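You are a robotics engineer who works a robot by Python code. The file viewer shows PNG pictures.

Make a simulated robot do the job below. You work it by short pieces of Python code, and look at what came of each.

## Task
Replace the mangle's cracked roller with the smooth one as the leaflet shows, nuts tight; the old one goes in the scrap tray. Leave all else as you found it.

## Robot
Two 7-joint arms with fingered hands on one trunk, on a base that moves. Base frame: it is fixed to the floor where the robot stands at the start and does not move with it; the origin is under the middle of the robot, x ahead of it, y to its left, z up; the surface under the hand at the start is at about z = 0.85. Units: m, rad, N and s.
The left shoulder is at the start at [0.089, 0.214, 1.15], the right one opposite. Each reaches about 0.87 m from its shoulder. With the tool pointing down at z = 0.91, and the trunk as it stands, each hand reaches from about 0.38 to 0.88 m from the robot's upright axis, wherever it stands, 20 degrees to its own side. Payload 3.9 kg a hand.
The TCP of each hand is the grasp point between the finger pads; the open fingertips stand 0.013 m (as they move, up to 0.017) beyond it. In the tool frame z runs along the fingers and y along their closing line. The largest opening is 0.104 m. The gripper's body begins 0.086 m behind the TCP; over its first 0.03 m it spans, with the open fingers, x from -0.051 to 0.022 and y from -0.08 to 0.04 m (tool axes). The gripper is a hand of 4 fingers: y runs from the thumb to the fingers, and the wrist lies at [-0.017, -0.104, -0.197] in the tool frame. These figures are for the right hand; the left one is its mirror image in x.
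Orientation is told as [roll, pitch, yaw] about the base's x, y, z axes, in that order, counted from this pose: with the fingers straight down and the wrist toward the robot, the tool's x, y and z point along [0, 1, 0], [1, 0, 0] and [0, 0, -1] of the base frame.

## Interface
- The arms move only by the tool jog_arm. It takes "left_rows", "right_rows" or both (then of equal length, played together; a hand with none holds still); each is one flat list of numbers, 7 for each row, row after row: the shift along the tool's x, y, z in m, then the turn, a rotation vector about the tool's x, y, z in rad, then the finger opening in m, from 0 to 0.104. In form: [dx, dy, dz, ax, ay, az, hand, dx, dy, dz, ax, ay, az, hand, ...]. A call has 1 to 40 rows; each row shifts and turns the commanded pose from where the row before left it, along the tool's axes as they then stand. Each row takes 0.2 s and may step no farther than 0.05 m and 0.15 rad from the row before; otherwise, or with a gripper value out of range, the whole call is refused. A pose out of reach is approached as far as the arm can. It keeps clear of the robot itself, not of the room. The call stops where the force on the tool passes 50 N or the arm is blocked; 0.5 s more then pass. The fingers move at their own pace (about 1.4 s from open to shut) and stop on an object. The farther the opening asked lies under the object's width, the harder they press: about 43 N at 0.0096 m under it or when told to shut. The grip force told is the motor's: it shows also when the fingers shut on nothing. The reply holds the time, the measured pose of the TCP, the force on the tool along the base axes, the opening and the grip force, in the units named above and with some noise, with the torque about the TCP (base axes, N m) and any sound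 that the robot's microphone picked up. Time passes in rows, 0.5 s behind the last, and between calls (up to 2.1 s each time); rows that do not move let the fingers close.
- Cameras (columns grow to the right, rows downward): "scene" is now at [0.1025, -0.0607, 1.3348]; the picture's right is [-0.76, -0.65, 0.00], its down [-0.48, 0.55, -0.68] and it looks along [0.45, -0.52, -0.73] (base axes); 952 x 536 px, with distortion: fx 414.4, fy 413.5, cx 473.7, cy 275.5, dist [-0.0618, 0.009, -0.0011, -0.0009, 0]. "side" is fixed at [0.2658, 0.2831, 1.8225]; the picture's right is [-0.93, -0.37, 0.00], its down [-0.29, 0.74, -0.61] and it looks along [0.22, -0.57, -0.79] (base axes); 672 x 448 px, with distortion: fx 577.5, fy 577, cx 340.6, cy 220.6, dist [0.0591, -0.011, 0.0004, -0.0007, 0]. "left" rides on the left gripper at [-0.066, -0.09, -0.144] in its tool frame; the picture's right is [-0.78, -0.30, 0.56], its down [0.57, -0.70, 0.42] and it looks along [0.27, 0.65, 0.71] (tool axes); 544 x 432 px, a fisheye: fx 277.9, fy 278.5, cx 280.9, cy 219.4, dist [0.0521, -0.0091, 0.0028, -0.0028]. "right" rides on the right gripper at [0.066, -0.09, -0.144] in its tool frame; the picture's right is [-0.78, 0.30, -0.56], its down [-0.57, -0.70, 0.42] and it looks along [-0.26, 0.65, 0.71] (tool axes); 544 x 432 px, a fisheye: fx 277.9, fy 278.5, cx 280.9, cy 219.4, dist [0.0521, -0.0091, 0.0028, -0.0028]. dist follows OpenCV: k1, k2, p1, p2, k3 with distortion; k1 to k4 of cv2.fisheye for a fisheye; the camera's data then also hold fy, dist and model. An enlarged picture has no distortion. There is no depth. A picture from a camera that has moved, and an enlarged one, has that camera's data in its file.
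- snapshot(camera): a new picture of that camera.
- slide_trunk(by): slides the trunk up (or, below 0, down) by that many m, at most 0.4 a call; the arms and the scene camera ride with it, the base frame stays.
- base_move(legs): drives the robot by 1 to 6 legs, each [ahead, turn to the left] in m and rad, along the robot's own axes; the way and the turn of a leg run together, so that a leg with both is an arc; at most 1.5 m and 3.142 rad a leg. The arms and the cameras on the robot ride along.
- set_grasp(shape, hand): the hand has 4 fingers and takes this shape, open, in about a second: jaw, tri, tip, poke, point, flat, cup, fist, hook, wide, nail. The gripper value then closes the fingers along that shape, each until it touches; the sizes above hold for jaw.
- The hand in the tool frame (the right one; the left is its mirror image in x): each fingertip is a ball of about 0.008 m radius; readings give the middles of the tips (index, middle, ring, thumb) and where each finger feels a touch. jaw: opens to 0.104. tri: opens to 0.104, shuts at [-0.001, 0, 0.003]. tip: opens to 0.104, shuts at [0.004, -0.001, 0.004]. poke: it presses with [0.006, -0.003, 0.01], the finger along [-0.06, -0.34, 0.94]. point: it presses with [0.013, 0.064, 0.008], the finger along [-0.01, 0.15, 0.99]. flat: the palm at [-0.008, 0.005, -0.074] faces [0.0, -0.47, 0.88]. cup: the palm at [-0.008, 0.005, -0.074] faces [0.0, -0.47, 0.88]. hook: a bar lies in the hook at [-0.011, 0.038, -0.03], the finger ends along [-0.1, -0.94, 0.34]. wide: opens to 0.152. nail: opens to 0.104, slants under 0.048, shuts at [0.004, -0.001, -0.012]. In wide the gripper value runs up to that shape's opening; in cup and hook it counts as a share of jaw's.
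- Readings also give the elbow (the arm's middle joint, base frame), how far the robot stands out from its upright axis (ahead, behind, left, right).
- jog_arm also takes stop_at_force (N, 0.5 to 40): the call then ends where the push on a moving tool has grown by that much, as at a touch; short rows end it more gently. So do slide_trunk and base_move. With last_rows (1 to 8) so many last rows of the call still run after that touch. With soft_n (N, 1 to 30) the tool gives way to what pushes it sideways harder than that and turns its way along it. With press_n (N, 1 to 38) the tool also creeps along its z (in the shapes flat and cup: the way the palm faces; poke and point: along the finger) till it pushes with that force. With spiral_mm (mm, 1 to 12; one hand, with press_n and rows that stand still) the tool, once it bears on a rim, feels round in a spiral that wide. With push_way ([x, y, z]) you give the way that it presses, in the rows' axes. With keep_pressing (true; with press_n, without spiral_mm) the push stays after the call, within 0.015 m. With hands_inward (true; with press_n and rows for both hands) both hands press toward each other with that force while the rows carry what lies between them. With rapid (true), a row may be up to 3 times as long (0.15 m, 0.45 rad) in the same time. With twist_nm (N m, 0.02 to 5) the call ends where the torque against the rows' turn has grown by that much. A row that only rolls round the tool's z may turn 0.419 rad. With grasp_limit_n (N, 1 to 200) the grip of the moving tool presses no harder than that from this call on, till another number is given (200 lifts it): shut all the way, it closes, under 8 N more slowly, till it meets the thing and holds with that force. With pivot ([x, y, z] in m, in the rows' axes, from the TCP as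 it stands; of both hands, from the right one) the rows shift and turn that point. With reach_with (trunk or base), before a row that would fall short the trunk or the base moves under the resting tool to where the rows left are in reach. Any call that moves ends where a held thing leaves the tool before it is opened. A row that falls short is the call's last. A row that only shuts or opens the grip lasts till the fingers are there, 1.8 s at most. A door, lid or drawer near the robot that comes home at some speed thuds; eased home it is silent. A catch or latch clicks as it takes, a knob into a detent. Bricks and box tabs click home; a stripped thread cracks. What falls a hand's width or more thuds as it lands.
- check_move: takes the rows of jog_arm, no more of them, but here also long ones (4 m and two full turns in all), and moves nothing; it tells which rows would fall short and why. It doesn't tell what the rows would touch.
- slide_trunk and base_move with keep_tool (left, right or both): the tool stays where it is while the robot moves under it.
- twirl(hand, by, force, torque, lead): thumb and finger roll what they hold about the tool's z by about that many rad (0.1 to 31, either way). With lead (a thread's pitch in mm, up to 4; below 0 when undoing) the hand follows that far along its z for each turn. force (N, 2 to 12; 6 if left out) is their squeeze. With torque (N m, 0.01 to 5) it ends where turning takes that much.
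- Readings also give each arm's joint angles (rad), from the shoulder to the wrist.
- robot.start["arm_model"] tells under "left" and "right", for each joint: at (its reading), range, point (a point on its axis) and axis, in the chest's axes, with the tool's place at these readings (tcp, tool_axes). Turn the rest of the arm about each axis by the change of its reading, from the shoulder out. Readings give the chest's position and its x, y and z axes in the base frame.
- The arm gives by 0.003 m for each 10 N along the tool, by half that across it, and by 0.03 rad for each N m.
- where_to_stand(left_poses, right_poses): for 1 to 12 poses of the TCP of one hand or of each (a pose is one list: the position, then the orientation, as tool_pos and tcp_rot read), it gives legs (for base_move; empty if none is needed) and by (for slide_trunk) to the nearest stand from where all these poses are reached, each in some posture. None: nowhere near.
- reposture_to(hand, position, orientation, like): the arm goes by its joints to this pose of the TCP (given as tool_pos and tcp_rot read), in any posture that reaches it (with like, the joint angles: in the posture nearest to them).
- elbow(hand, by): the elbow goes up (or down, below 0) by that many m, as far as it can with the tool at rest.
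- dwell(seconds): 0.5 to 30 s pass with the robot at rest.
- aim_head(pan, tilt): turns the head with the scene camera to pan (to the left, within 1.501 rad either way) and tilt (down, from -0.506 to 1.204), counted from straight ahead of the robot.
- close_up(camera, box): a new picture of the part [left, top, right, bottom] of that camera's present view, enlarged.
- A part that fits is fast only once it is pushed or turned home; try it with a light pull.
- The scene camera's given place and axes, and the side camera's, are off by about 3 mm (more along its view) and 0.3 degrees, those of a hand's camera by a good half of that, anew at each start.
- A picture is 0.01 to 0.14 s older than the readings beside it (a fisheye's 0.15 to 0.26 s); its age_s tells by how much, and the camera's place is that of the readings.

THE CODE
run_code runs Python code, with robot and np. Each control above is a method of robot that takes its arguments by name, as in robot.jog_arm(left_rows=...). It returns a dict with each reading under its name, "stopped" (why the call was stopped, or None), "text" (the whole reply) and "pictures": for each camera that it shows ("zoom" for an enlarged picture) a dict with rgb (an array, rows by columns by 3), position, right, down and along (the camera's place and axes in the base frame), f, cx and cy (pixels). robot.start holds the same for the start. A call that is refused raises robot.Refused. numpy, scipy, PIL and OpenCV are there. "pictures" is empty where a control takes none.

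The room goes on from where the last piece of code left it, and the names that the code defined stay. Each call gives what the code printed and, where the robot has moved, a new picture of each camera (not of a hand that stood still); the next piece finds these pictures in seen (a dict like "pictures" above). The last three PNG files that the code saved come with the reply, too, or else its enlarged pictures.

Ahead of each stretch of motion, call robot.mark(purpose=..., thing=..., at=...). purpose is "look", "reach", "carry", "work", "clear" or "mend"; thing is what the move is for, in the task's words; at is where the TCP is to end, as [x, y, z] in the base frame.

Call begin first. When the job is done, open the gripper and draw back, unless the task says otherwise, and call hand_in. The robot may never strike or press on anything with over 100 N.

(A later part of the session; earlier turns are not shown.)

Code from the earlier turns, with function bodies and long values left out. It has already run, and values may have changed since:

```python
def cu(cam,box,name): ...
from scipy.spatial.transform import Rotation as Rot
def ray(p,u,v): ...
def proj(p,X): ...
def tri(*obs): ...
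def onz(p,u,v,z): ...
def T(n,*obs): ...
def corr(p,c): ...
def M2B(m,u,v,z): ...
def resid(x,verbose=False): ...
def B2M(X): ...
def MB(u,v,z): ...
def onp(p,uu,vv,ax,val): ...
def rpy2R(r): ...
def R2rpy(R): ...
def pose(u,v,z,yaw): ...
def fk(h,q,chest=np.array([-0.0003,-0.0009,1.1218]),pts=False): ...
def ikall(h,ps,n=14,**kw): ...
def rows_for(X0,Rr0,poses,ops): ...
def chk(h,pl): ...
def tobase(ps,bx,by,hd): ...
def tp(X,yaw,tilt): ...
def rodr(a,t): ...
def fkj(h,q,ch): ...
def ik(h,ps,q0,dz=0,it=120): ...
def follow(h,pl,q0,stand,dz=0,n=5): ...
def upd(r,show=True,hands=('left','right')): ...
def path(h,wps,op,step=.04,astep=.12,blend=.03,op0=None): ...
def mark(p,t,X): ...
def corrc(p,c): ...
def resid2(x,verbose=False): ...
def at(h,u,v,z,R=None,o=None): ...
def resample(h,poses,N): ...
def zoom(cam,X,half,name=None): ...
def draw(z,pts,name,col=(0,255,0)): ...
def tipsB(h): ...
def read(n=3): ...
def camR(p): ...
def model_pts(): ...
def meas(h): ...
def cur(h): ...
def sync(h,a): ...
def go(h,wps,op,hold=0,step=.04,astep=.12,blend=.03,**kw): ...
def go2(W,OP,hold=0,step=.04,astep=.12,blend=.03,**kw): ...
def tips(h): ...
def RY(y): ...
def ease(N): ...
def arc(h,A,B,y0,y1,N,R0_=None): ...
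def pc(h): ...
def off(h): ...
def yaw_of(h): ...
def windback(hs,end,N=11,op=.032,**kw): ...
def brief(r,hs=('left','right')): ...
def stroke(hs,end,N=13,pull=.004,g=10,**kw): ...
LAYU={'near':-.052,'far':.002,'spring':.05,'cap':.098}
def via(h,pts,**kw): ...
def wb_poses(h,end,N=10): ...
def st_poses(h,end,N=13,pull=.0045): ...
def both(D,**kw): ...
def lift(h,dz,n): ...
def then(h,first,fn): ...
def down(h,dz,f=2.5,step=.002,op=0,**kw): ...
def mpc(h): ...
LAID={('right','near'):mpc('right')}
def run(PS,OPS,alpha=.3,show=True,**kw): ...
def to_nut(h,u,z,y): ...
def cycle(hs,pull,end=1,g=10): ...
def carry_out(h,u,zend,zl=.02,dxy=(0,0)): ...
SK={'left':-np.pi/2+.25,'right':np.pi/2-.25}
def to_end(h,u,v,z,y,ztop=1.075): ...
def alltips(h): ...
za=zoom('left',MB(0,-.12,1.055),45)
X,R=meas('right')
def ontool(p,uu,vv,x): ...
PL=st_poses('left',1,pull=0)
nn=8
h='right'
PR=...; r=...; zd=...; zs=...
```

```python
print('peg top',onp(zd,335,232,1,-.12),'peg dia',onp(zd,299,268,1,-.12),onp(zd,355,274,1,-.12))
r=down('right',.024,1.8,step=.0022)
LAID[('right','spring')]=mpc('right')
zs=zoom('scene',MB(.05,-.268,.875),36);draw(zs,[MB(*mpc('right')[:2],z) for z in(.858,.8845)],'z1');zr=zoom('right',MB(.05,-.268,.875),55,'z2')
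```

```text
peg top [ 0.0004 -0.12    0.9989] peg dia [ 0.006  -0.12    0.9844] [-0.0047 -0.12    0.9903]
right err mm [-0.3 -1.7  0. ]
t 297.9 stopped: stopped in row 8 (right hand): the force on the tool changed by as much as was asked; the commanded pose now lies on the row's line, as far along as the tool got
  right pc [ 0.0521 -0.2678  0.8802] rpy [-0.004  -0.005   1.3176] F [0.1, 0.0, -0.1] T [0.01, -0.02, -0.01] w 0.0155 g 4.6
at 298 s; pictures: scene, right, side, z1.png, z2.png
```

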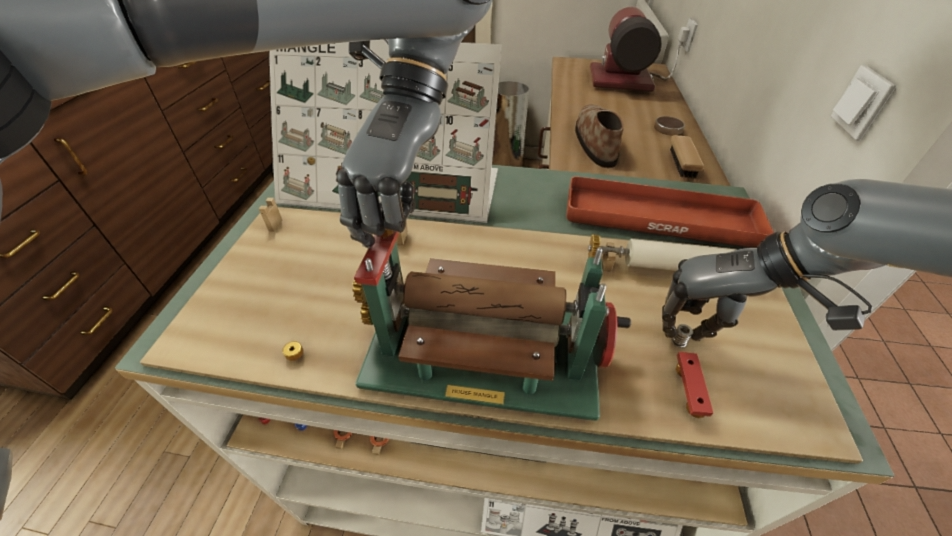

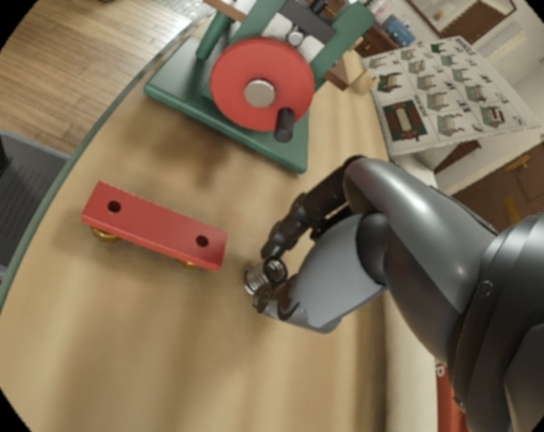

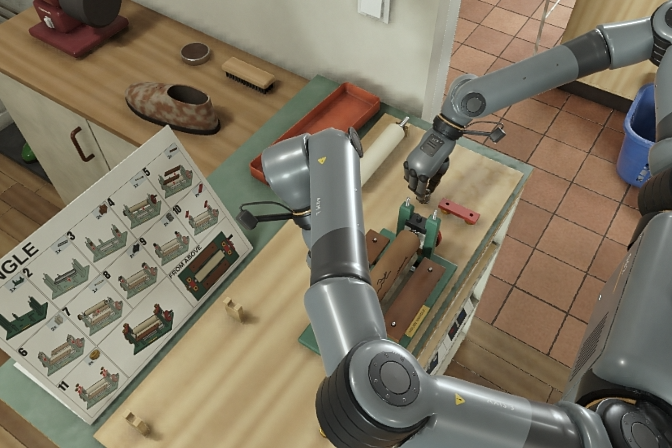

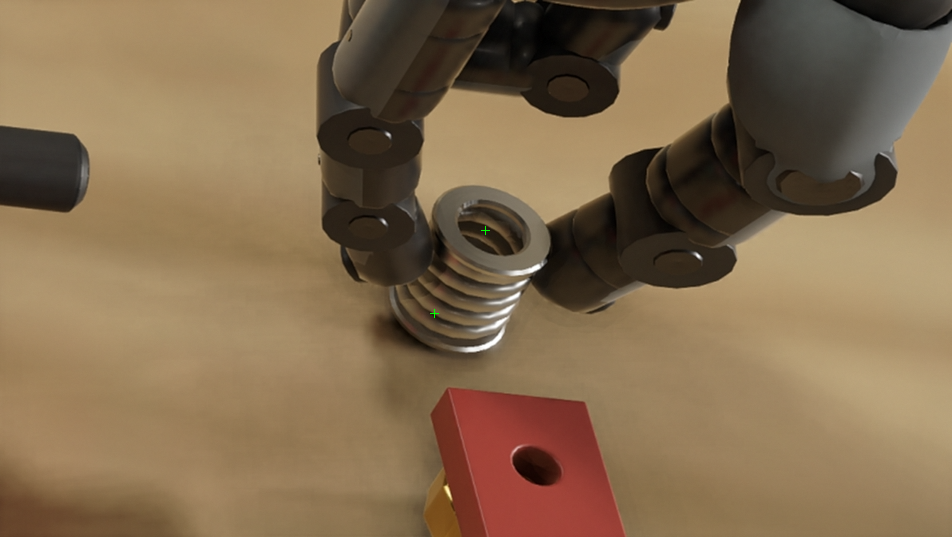

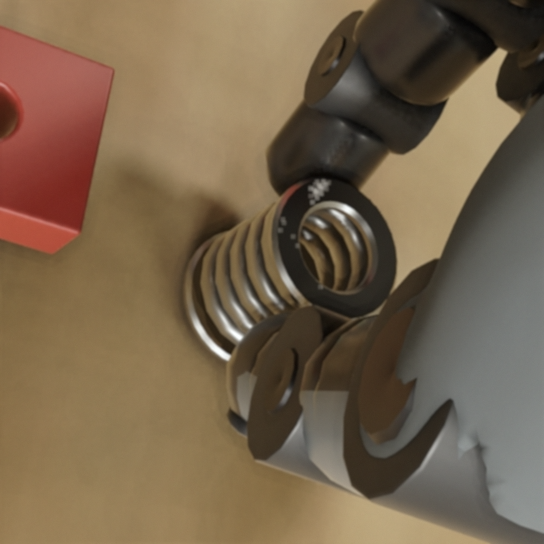

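```python
VAX=MB(0,1,0)-MB(0,0,0)
def RL(y,lean): return Rot.from_rotvec(-lean*VAX).as_matrix()@RY(y)
CAPR={'right':RL(np.pi/2-.14,.15),'left':RL(-np.pi/2+.14,.15)}
h='right';sync(h,.4);p=pc(h)
P1=[cur(h)]*2+lift(h,.025,2)
Rm=RL(np.pi/2-.2,.08)
PR=then(h,P1,lambda:path(h,[at(h,.035,-.245,1.0,R=Rm),at(h,0,-.17,1.075,R=CAPR[h]),at(h,0,-.12,1.07,R=CAPR[h]),at(h,0,-.12,1.026,R=CAPR[h])],0,step=.04,astep=.2,blend=.025)[0])
t=PR+[at(h,0,-.12,.995,R=CAPR[h])]
print(robot.check_move(right_rows=rows_for(*cur(h),t,[.03]*len(t)))['text'])
mark('reach','bearing cap',at(h,0,-.12,.9955,R=CAPR[h])[0])
r=both({'right':(PR,[.03]*7+[.022]*(len(PR)-7)),'left':(st_poses('left',1,pull=.0045),0)},rapid=True,alpha=0,grasp_limit_n=10)
sync('right',.7);brief(r,['left']);print([B2M(t) for t in alltips('right')])
zs=zoom('scene',MB(.05,-.268,.875),36,'z1');zr=zoom('right',MB(0,-.12,1.005),55);draw(zr,[MB(0,-.12,.999)],'z2');za=zoom('left',MB(0,-.12,1.03),45,'z3')
```

```text
every row is in reach
right fingertips at the last pose, as now bent (base frame): [[0.365, -0.343, 0.992], [0.368, -0.363, 1.053], [0.384, -0.373, 1.064], [0.361, -0.376, 0.995]]
right err mm [-0.9  1.6  0.2]
left err mm [ 0.3 -0.4 -3.9]
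t 302.1 stopped: None
  right pc [-0.0009 -0.1184  1.0262] rpy [-0.144  -0.018   1.4276] F [0.19, -0.03, 0.22] T [-0.02, 0.0, -0.02] w 0.0222 g 0.0
  left pc [0.0273 0.1211 1.0381] rpy [-0.004   0.005  -0.9014] F [-2.14, 0.69, -6.61] T [-0.03, -0.03, -0.07] w 0.016 g 10.0
left turns 3.98 pc [0.0273 0.1211 1.0381] F [-2.14, 0.69, -6.61] Tz -0.07 w 0.016 g 10.0 
[array([-0.0013, -0.0985,  1.0252]), array([ 0.0068, -0.1227,  1.0755]), array([ 0.0234, -0.1284,  1.0873]), array([ 0.0014, -0.1376,  1.0265])]
at 302 s; pictures: scene, right, left, side, z1.png, z2.png, z3.png
```

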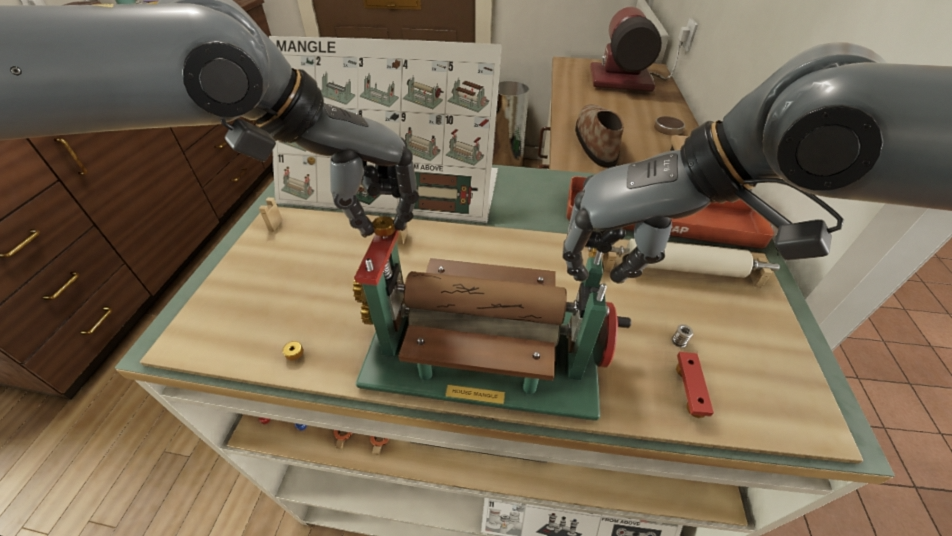

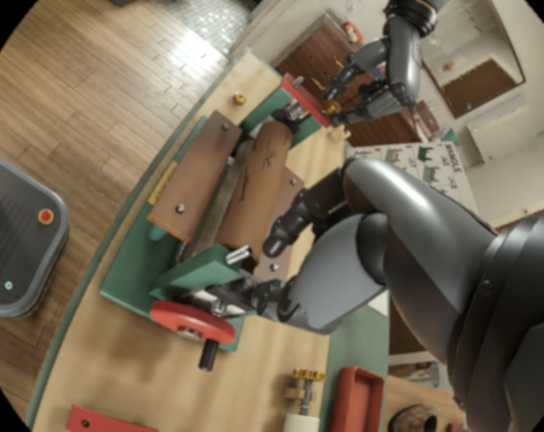

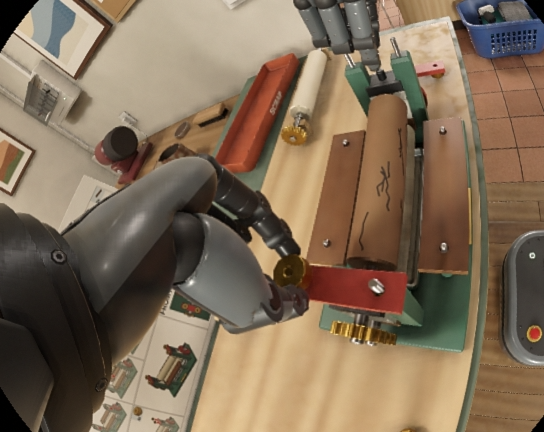

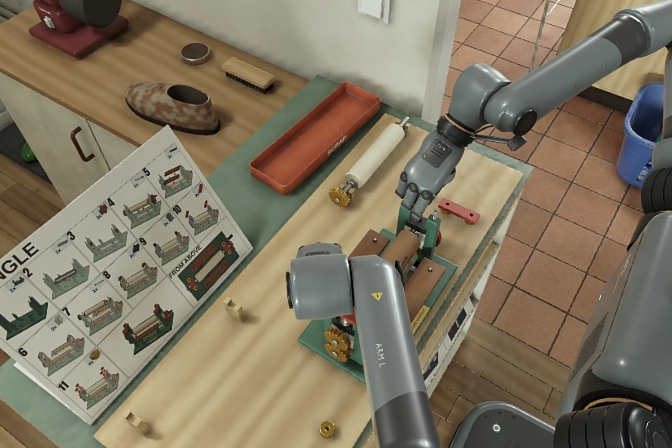

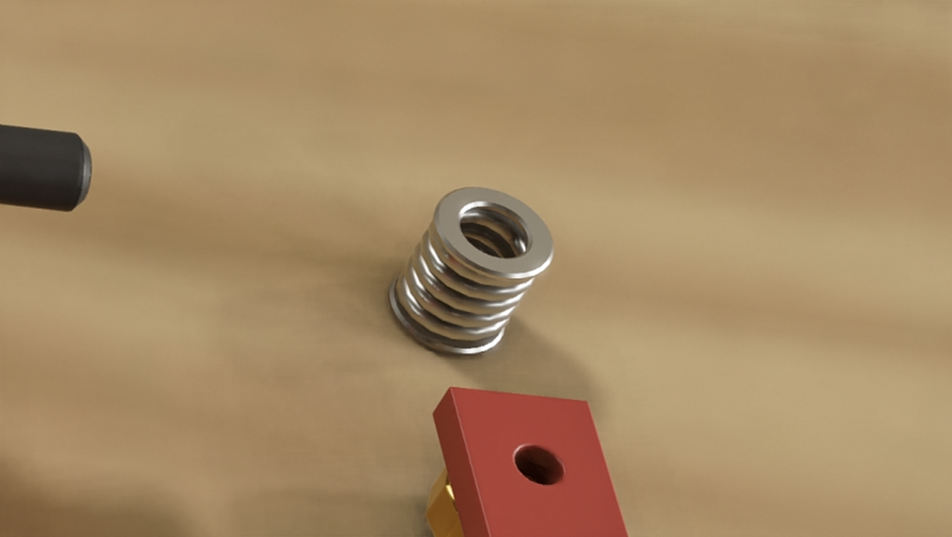

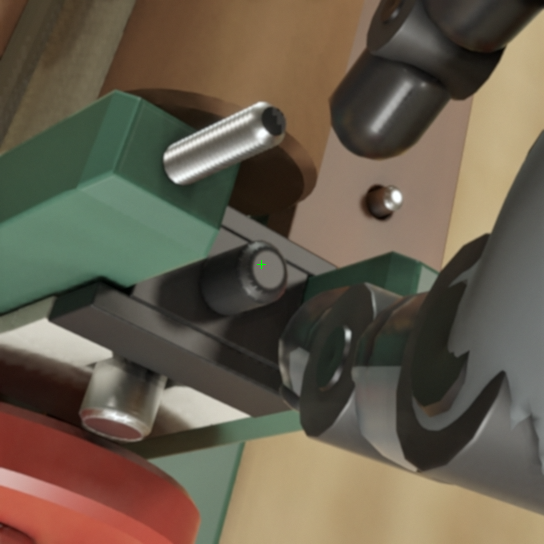

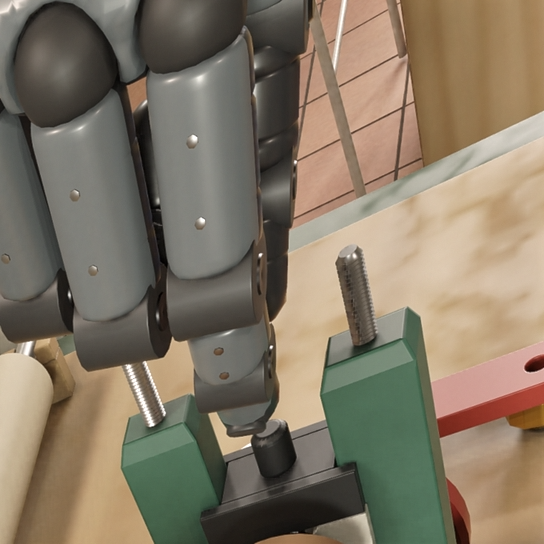

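```python
h='right'
PR=path(h,[at(h,0,-.1203,.9953,R=CAPR[h])],0,step=.005)[0]
r=run({h:PR},{h:[.018]*len(PR)},stop_at_force=3,alpha=.3)
print([B2M(t) for t in alltips('right')])
zr=zoom('right',MB(0,-.12,.995),50,'z1');za=zoom('left',MB(0,-.12,1.015),40,'z2');zs=zoom('scene',MB(0,-.12,1.0),32,'z3')
```

```text
right err mm [ 1.9 -1.5  0.4]
t 304.2 stopped: stopped in row 8 (right hand): the force on the tool changed by as much as was asked; the commanded pose now lies on the row's line, as far along as the tool got
  right pc [ 0.0019 -0.1217  0.9988] rpy [-0.151  -0.023   1.4306] F [-0.1, -0.1, 1.3] T [-0.02, -0.07, 0.04] w 0.018 g 0.1
[array([ 0.0006, -0.1038,  0.9965]), array([ 0.0093, -0.1262,  1.0498]), array([ 0.0257, -0.1319,  1.06  ]), array([ 0.0032, -0.1389,  0.9988])]
at 304 s; pictures: scene, right, side, z1.png, z2.png, z3.png
```

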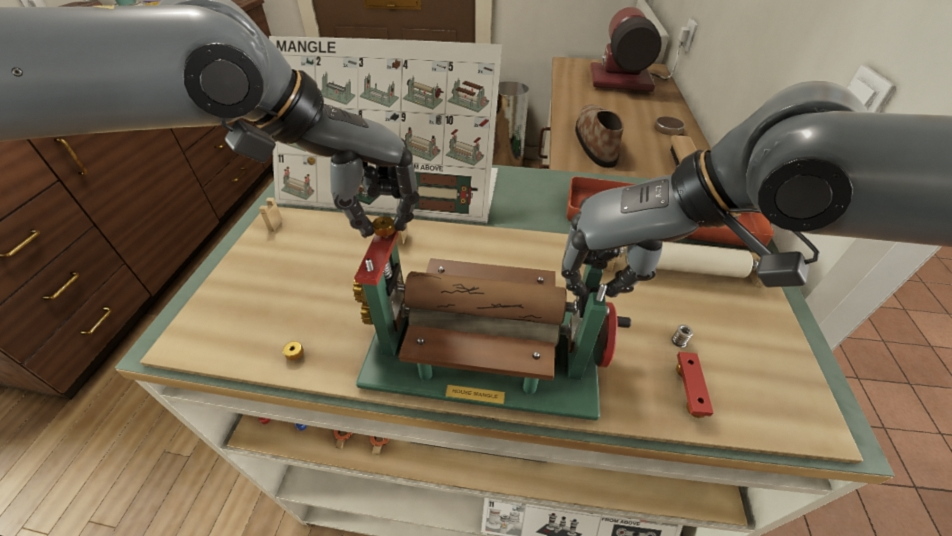

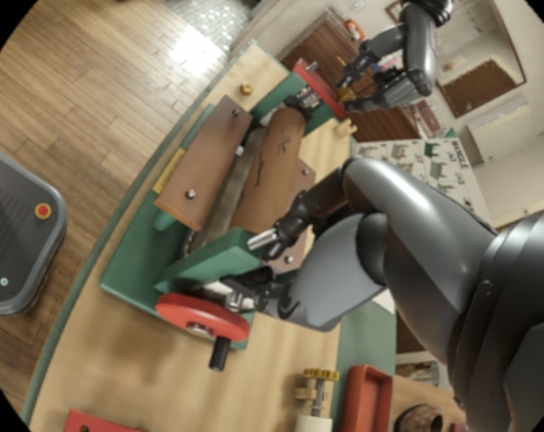

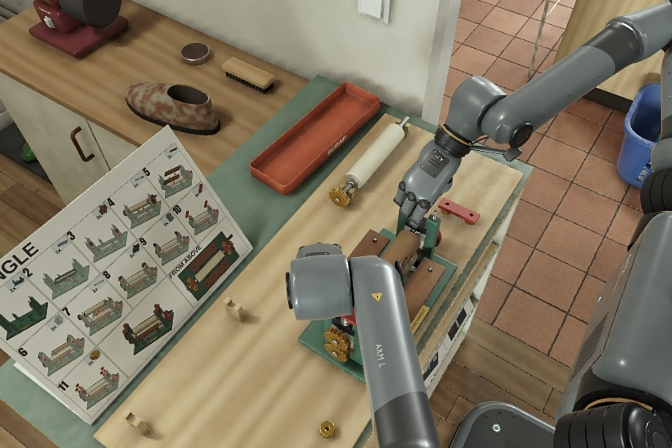

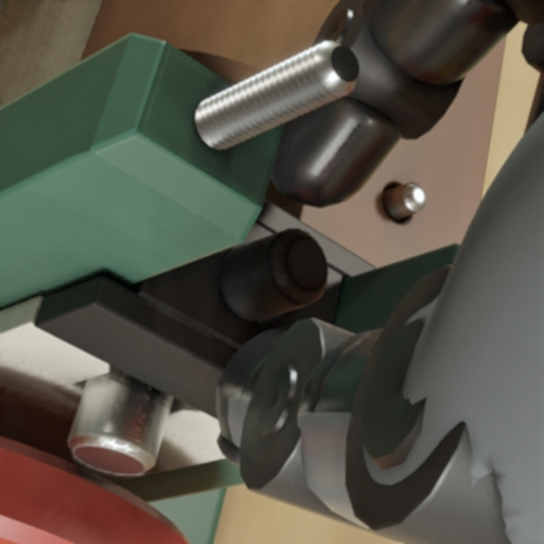

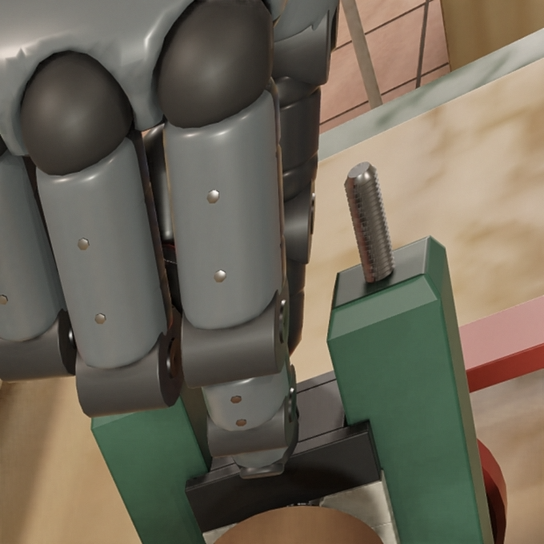

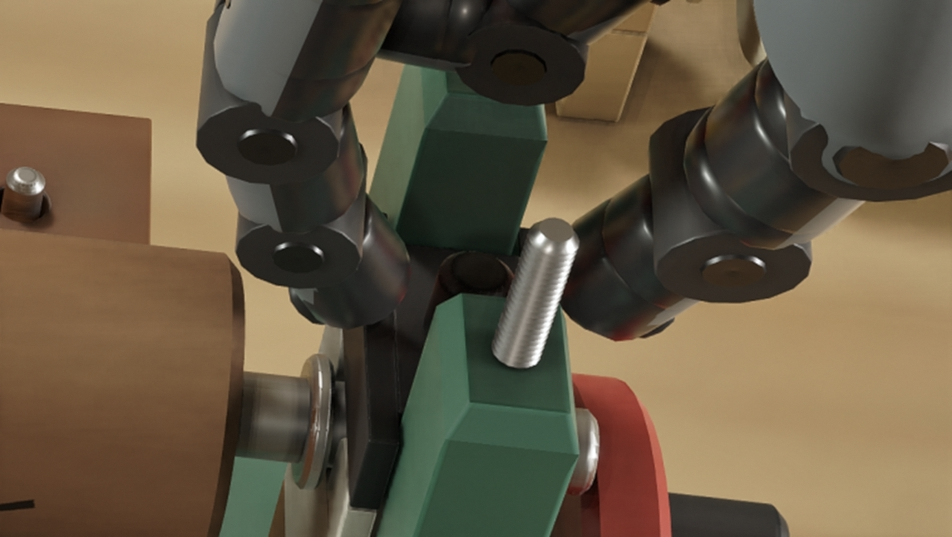

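```python
print(r['text'])
zd=zoom('side',MB(0.01,-.12,1.02),26,'z1')
za=zoom('left',MB(0.027,-.12,1.03),28,'z2')
```

```text
time: 304.2
left_tool_pos: [0.4448, -0.1292, 1.0395]
left_tcp_rot: [-0.006, 0.004, -1.114]
left_wrist_force: [-2.5, 0.4, -3.9]
left_wrist_torque: [0.01, -0.04, -0.01]
left_gripper_width: 0.0167
left_grasp_force: 10.2
left_shape: tip
left_fingertips: [[-0.0078, 0.0151, 0.0041], [0.0115, -0.0016, -0.0582], [0.0299, -0.0041, -0.064], [0.0001, -0.02, 0.0032]]
left_touch: [[-0.0061, 0.0103, 0.004], -, -, [-0.0016, -0.0134, 0.0031]]
left_joint angles: [2.197, 1.609, -1.948, 2.267, 2.042, -0.766, -0.035]
left_elbow: [0.1815, 0.2288, 1.2812]
right_tool_pos: [0.3685, -0.3614, 1.0024]
right_tcp_rot: [-0.151, -0.023, 1.219]
right_wrist_force: [-0.1, -0.1, 1.3]
right_wrist_torque: [-0.02, -0.07, 0.04]
right_gripper_width: 0.018
right_grasp_force: 0.1
right_shape: tip
right_fingertips: [[0.0084, 0.0163, 0.0051], [-0.0113, -0.0035, -0.0463], [-0.0297, -0.0066, -0.0539], [0.0006, -0.0181, 0.0031]]
right_touch: [-, -, [-0.0291, 0.0061, -0.0286], -]
right_joint angles: [2.115, 1.562, -1.901, 2.407, 2.04, -0.634, -0.375]
right_elbow: [0.0508, -0.6724, 1.2783]
right joints allow a turn about the tool's z of: [0.175, -3.142]
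trunk travel left (down, up): [-0.575, 0.365]
robot x, y, heading: [-0.0658, -0.1972, -0.161]
stands out: [0.553, 0.235, 0.536, 0.527]
chest position: [-0.0656, -0.196, 1.1222]
chest axes: [[0.9875, -0.1575, -0.0001], [0.1575, 0.9875, -0.0002], [0.0001, 0.0002, 1.0]]
head pan, tilt: [0.099, 0.798]
stopped in row 8 (right hand): the force on the tool changed by as much as was asked; the commanded pose now lies on the row's line, as far along as the tool got
at 304 s; pictures: z1.png, z2.png
```

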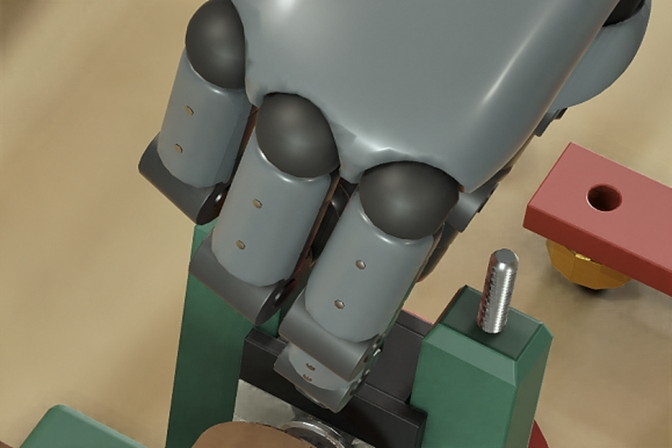

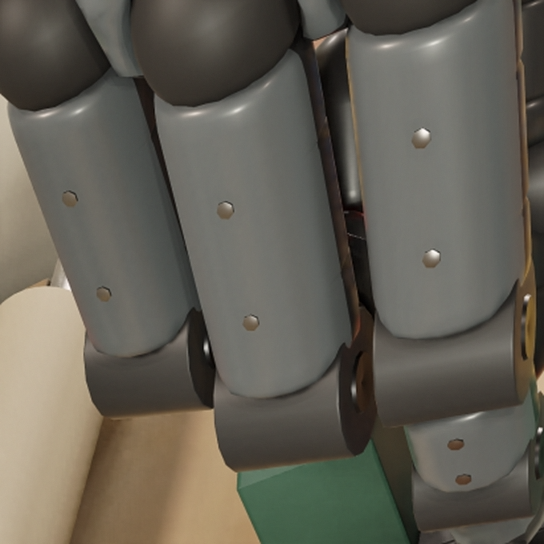

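```python
UAX=MB(1,0,0)-MB(0,0,0)
def RL(y,lean,tilt=0): return Rot.from_rotvec(tilt*UAX).as_matrix()@Rot.from_rotvec(-lean*VAX).as_matrix()@RY(y)
CAPR={'right':RL(np.pi/2-.05,.25,.06),'left':RL(-np.pi/2+.05,.25,-.06)}
h='right';sync(h,.6)
PR=path(h,[at(h,0,-.1203,.9985,R=CAPR[h]),at(h,0,-.1203,.9948,R=CAPR[h])],0,step=.002,astep=.06,blend=.001)[0]
c=robot.check_move(right_rows=rows_for(*cur(h),PR,[.018]*len(PR)))['text'];print(c)
if c.startswith('every'):
    r=run({h:PR},{h:[.018]*len(PR)},stop_at_force=3,alpha=.3)
    print([B2M(t) for t in alltips('right')],r.get('right_touch'),r['right_joint angles'])
    zr=zoom('right',MB(0,-.12,.995),50,'z1');za=zoom('left',MB(0,-.12,1.015),40,'z2');zs=zoom('scene',MB(0,-.12,1.0),32,'z3')
```

```text
every row is in reach
right fingertips at the last pose, as now bent (base frame): [[0.363, -0.341, 0.995], [0.363, -0.366, 1.047], [0.378, -0.374, 1.059], [0.362, -0.376, 0.996]]
right err mm [-0.2  0.1  1.7]
t 305.9 stopped: None
  right pc [-0.0002 -0.1202  0.9965] rpy [-0.249  -0.072   1.5276] F [-0.3, 0.1, 0.3] T [-0.02, -0.03, -0.01] w 0.0185 g 0.0
[array([-0.0028, -0.1024,  0.9947]), array([ 0.0026, -0.1264,  1.0478]), array([ 0.0183, -0.131 ,  1.0594]), array([ 0.0027, -0.1373,  0.9961])] None [2.077, 1.62, -1.892, 2.459, 2.012, -0.564, -0.508]
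at 306 s; pictures: scene, right, side, z1.png, z2.png, z3.png
```

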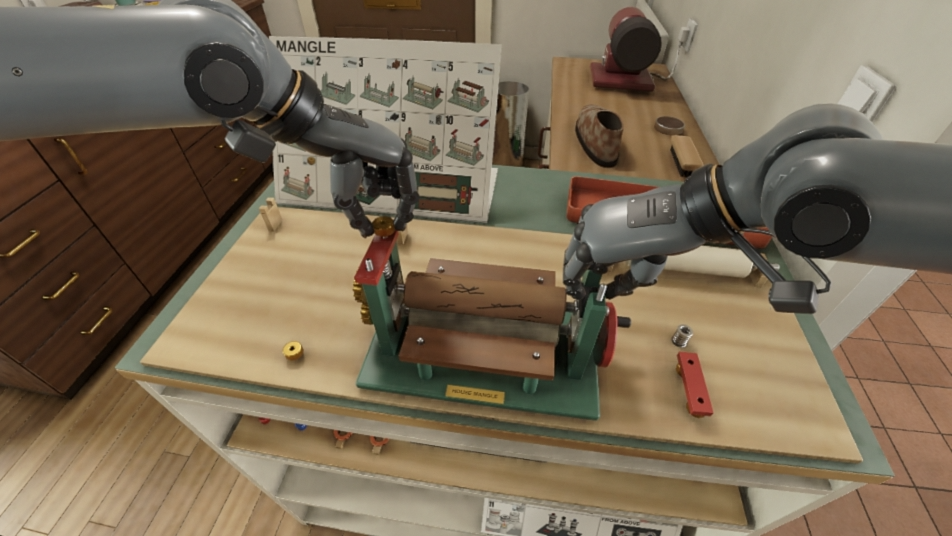

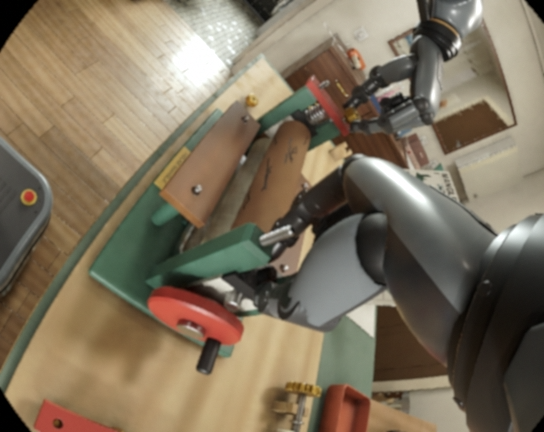

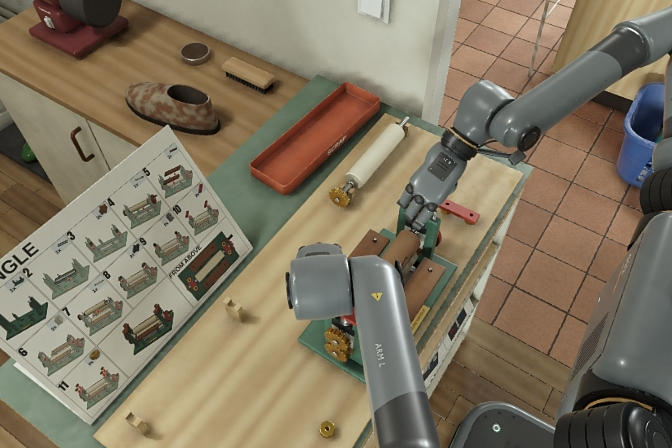

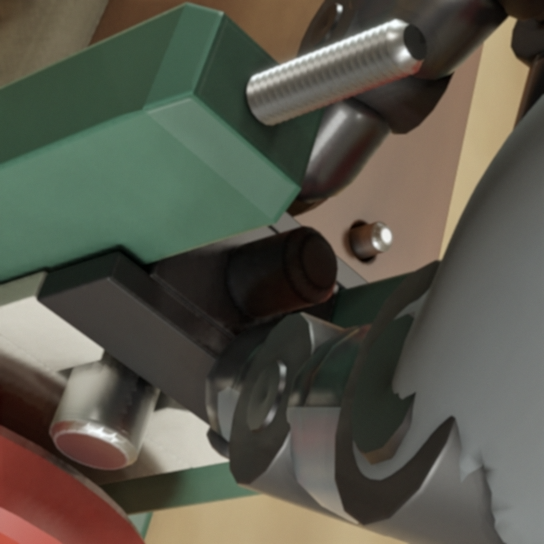

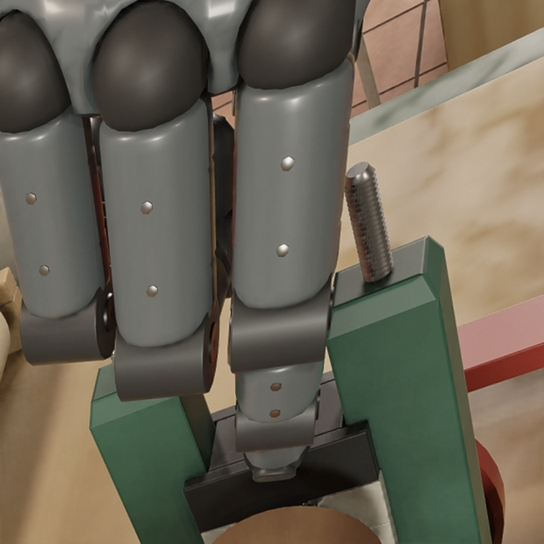

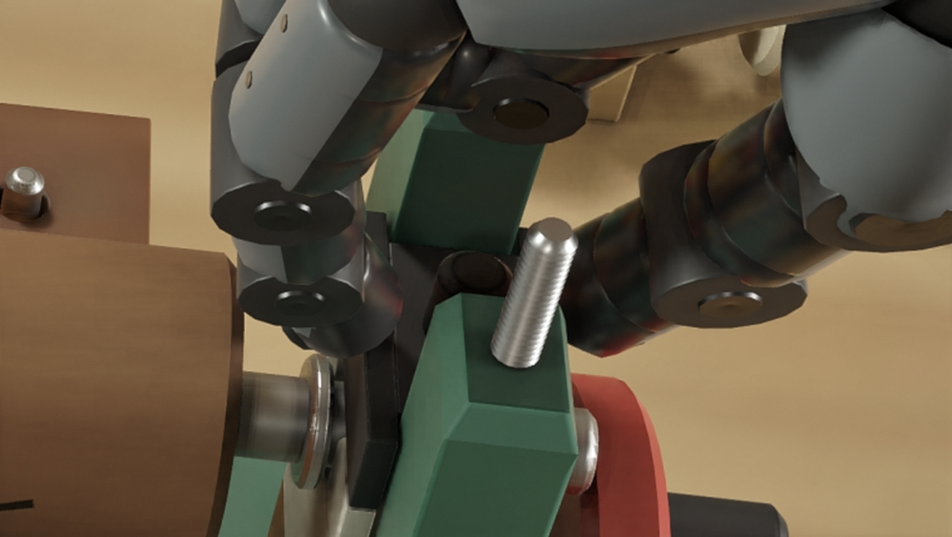

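```python
h='right'
p=lift(h,-.0007,1)[0]
r=run({h:[p,p]},{h:[.018,0]},grasp_limit_n=9,alpha=0)
print([B2M(t) for t in alltips('right')],r.get('right_touch'))
zr=zoom('right',MB(0,-.12,.995),50,'z1');zs=zoom('scene',MB(0,-.12,1.0),32,'z3')
```

```text
right err mm [-1.   1.7  1.1]
t 307.5 stopped: None
  right pc [-0.001  -0.1186  0.9957] rpy [-0.248  -0.074   1.5256] F [-0.1, 0.3, 2.3] T [0.05, -0.03, -0.06] w 0.0057 g 9.6
[array([-0.0032, -0.1066,  0.9938]), array([ 0.0012, -0.1252,  1.0516]), array([ 0.0165, -0.1304,  1.0638]), array([ 0.0036, -0.1283,  0.9975])] [[0.0069, 0.0092, 0.0108], None, None, [0.0, -0.0089, 0.0069]]
at 307 s; pictures: scene, right, side, z1.png, z3.png
```

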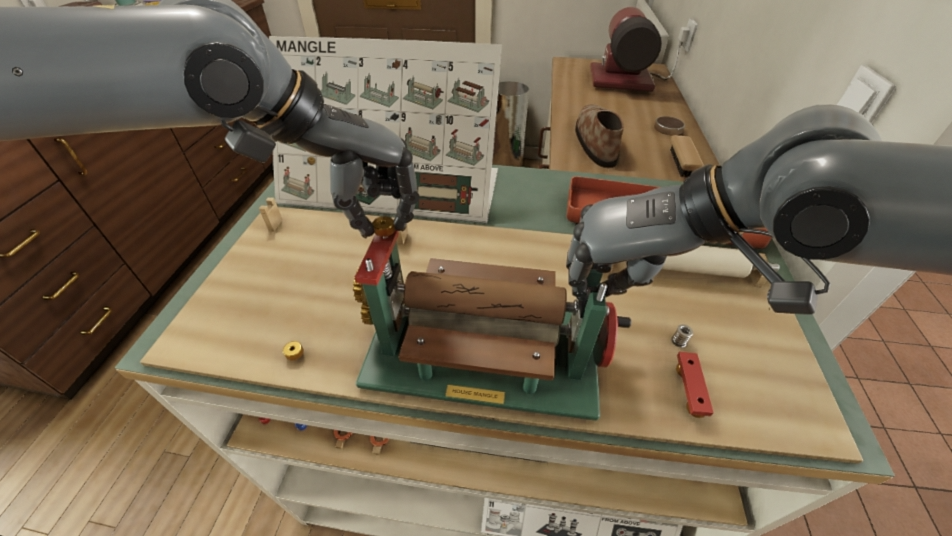

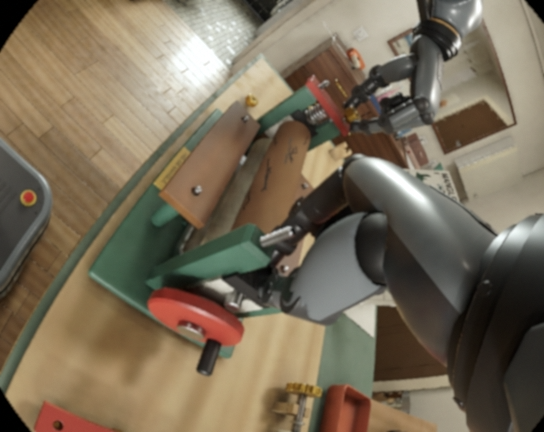

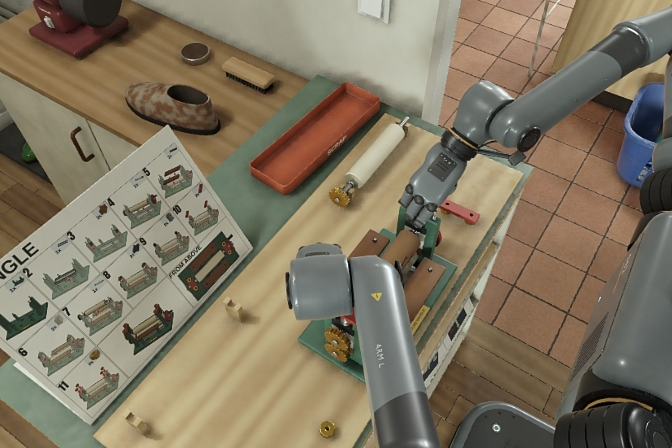

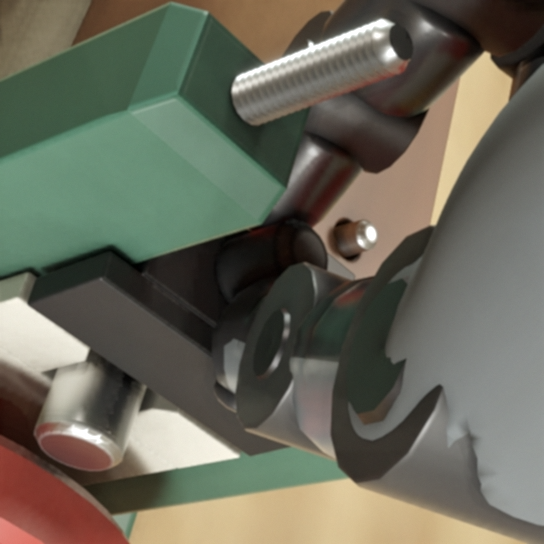

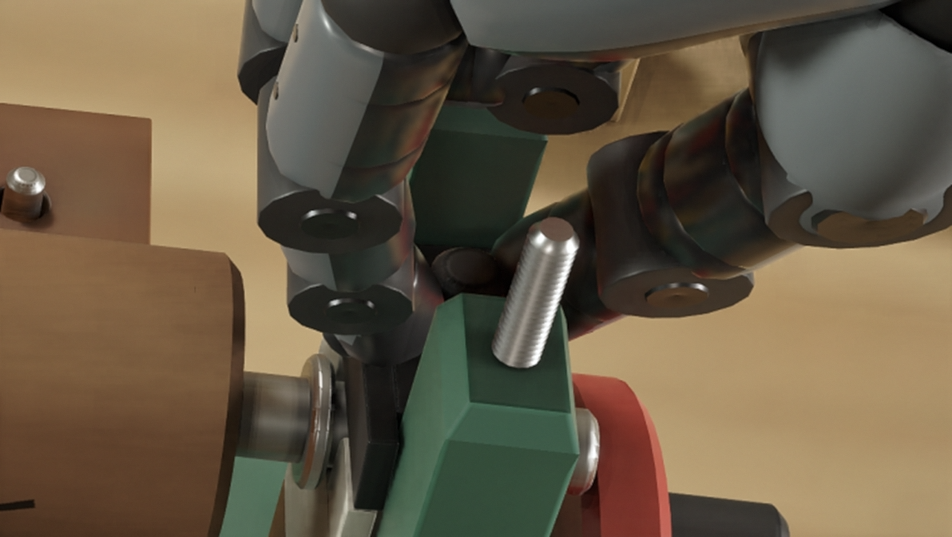

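```python
h='right';CAPPICK={'right':mpc('right')};LAYU['cap']=.10
mark('carry','bearing cap',at(h,LAYU['cap'],-.268,.885,R=CAPR[h])[0])
r=run({h:lift(h,.016,5)},{h:[0]*5},stop_at_force=7,alpha=0)
print([B2M(t) for t in alltips('right')],r.get('right_touch'))
zr=zoom('right',MB(0,-.12,1.0),50,'z1');zs=zoom('scene',MB(0,-.12,1.0),32,'z2');za=zoom('left',MB(0,-.12,1.005),40,'z3')
```

```text
right err mm [-0.4 -0.   1.6]
t 308.9 stopped: None
  right pc [-0.0005 -0.1203  1.0122] rpy [-0.248  -0.074   1.5236] F [1.0, 3.0, -1.7] T [0.06, -0.02, -0.06] w 0.0056 g 8.6
[array([-0.0026, -0.1083,  1.0103]), array([-0.0004, -0.1263,  1.0738]), array([ 0.0159, -0.1304,  1.0851]), array([ 0.003 , -0.1305,  1.0139])] [[0.0085, 0.0102, 0.0114], None, None, [0.0005, -0.008, 0.0064]]
at 309 s; pictures: scene, right, side, z1.png, z2.png, z3.png
```

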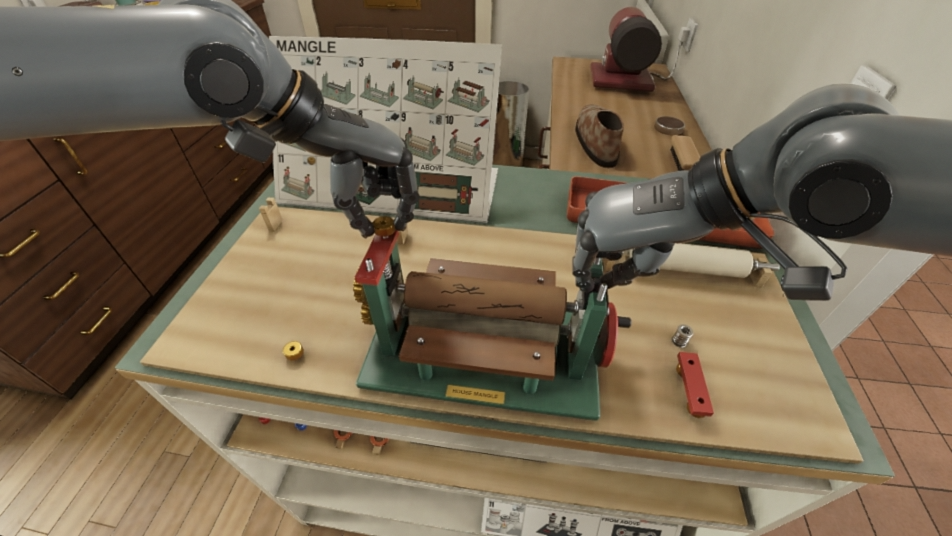

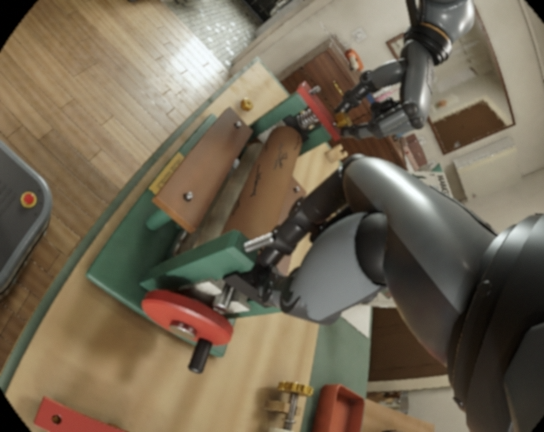

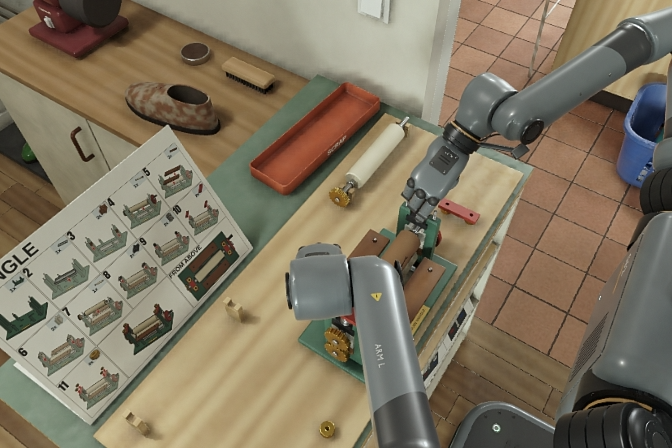

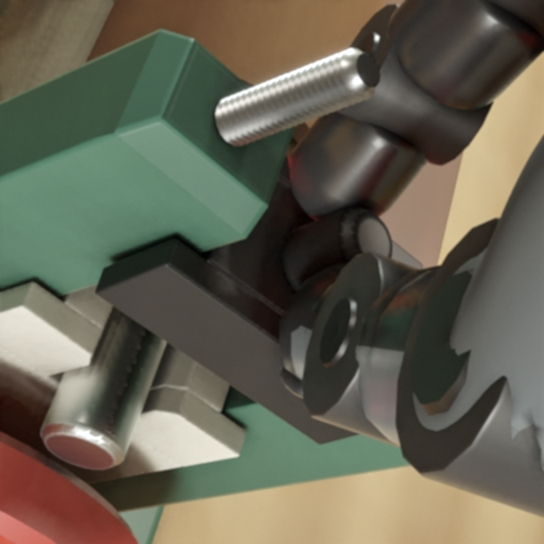

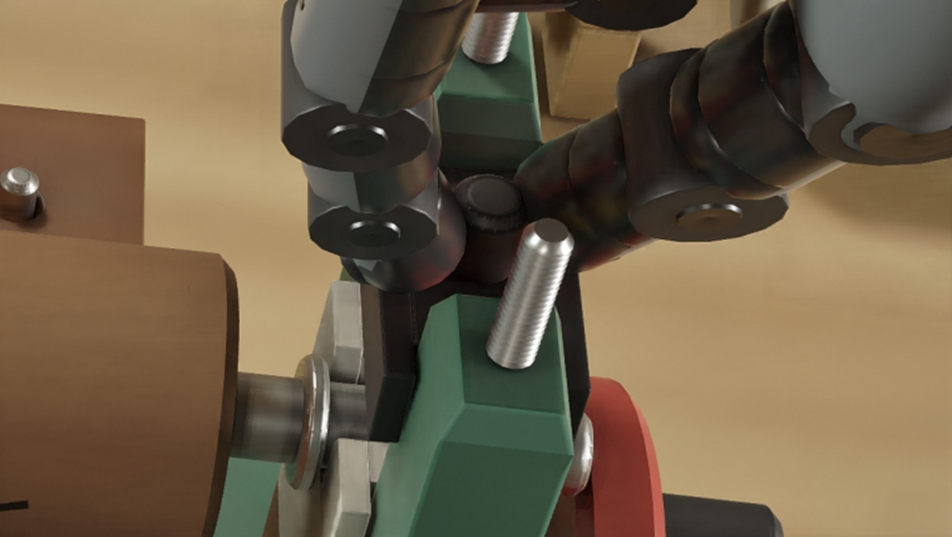

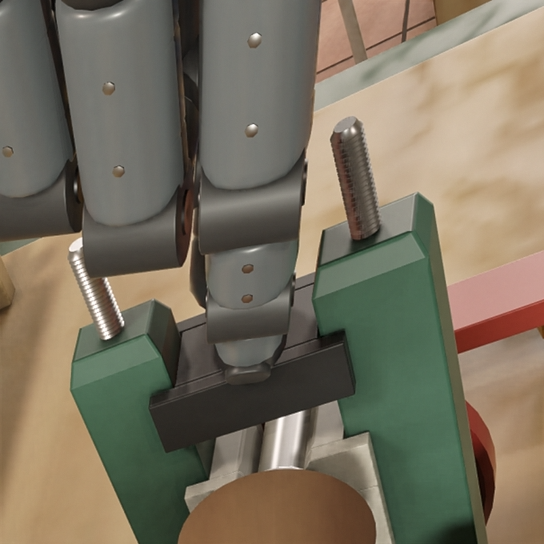

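```python
h='right';X,R=cur(h)
PR=[(X+VAX*.001+[0,0,.0065*(k+1)],R) for k in range(5)]
r=run({h:PR},{h:[0]*5},stop_at_force=6,alpha=0)
print([B2M(t) for t in alltips('right')],r.get('right_touch'))
zr=zoom('right',MB(0,-.12,1.035),50,'z1');za=zoom('left',MB(0,-.12,1.03),40,'z2')
if not r['stopped'] and r['right_gripper_width']>.003:
    sync(h,.5)
    PR=path(h,[at(h,0,-.122,1.08,R=R),at(h,.08,-.24,1.05,R=R),at(h,LAYU['cap'],-.268,.96,R=R),at(h,LAYU['cap'],-.268,.898,R=R)],0,step=.028)[0]
    r=both({'right':(PR,0),'left':(wb_poses('left',0),.032)},rapid=True,alpha=.15);sync(h,.6)
    zs=zoom('scene',MB(.1,-.268,.885),30,'z3')
```

```text
right err mm [-1.7  0.2  1.7]
t 310.7 stopped: None
  right pc [-0.0017 -0.1191  1.0448] rpy [-0.247  -0.071   1.5276] F [0.4, -0.2, -0.1] T [0.02, -0.01, 0.0] w 0.0052 g 9.0
[array([-0.0039, -0.1072,  1.0429]), array([-0.0016, -0.1249,  1.1064]), array([ 0.0147, -0.129 ,  1.1178]), array([ 0.003 , -0.1296,  1.0457])] [[0.0068, 0.0095, 0.011], None, None, [-0.0015, -0.0087, 0.0073]]
right err mm [-1.1 -0.9  1.4]
left err mm [ 1.7 -1.6 -4.6]
t 314.3 stopped: None
  right pc [ 0.0989 -0.2689  0.8994] rpy [-0.246  -0.073   1.5196] F [0.5, 1.6, -0.7] T [-0.01, 0.02, -0.05] w 0.0052 g 9.0
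  left pc [0.0287 0.1199 1.0329] rpy [ 0.004  -0.007   2.8856] F [-0.9, 0.2, -0.2] T [-0.01, 0.02, 0.0] w 0.0304 g 0.1
at 314 s; pictures: scene, right, left, side, z1.png, z2.png, z3.png
```

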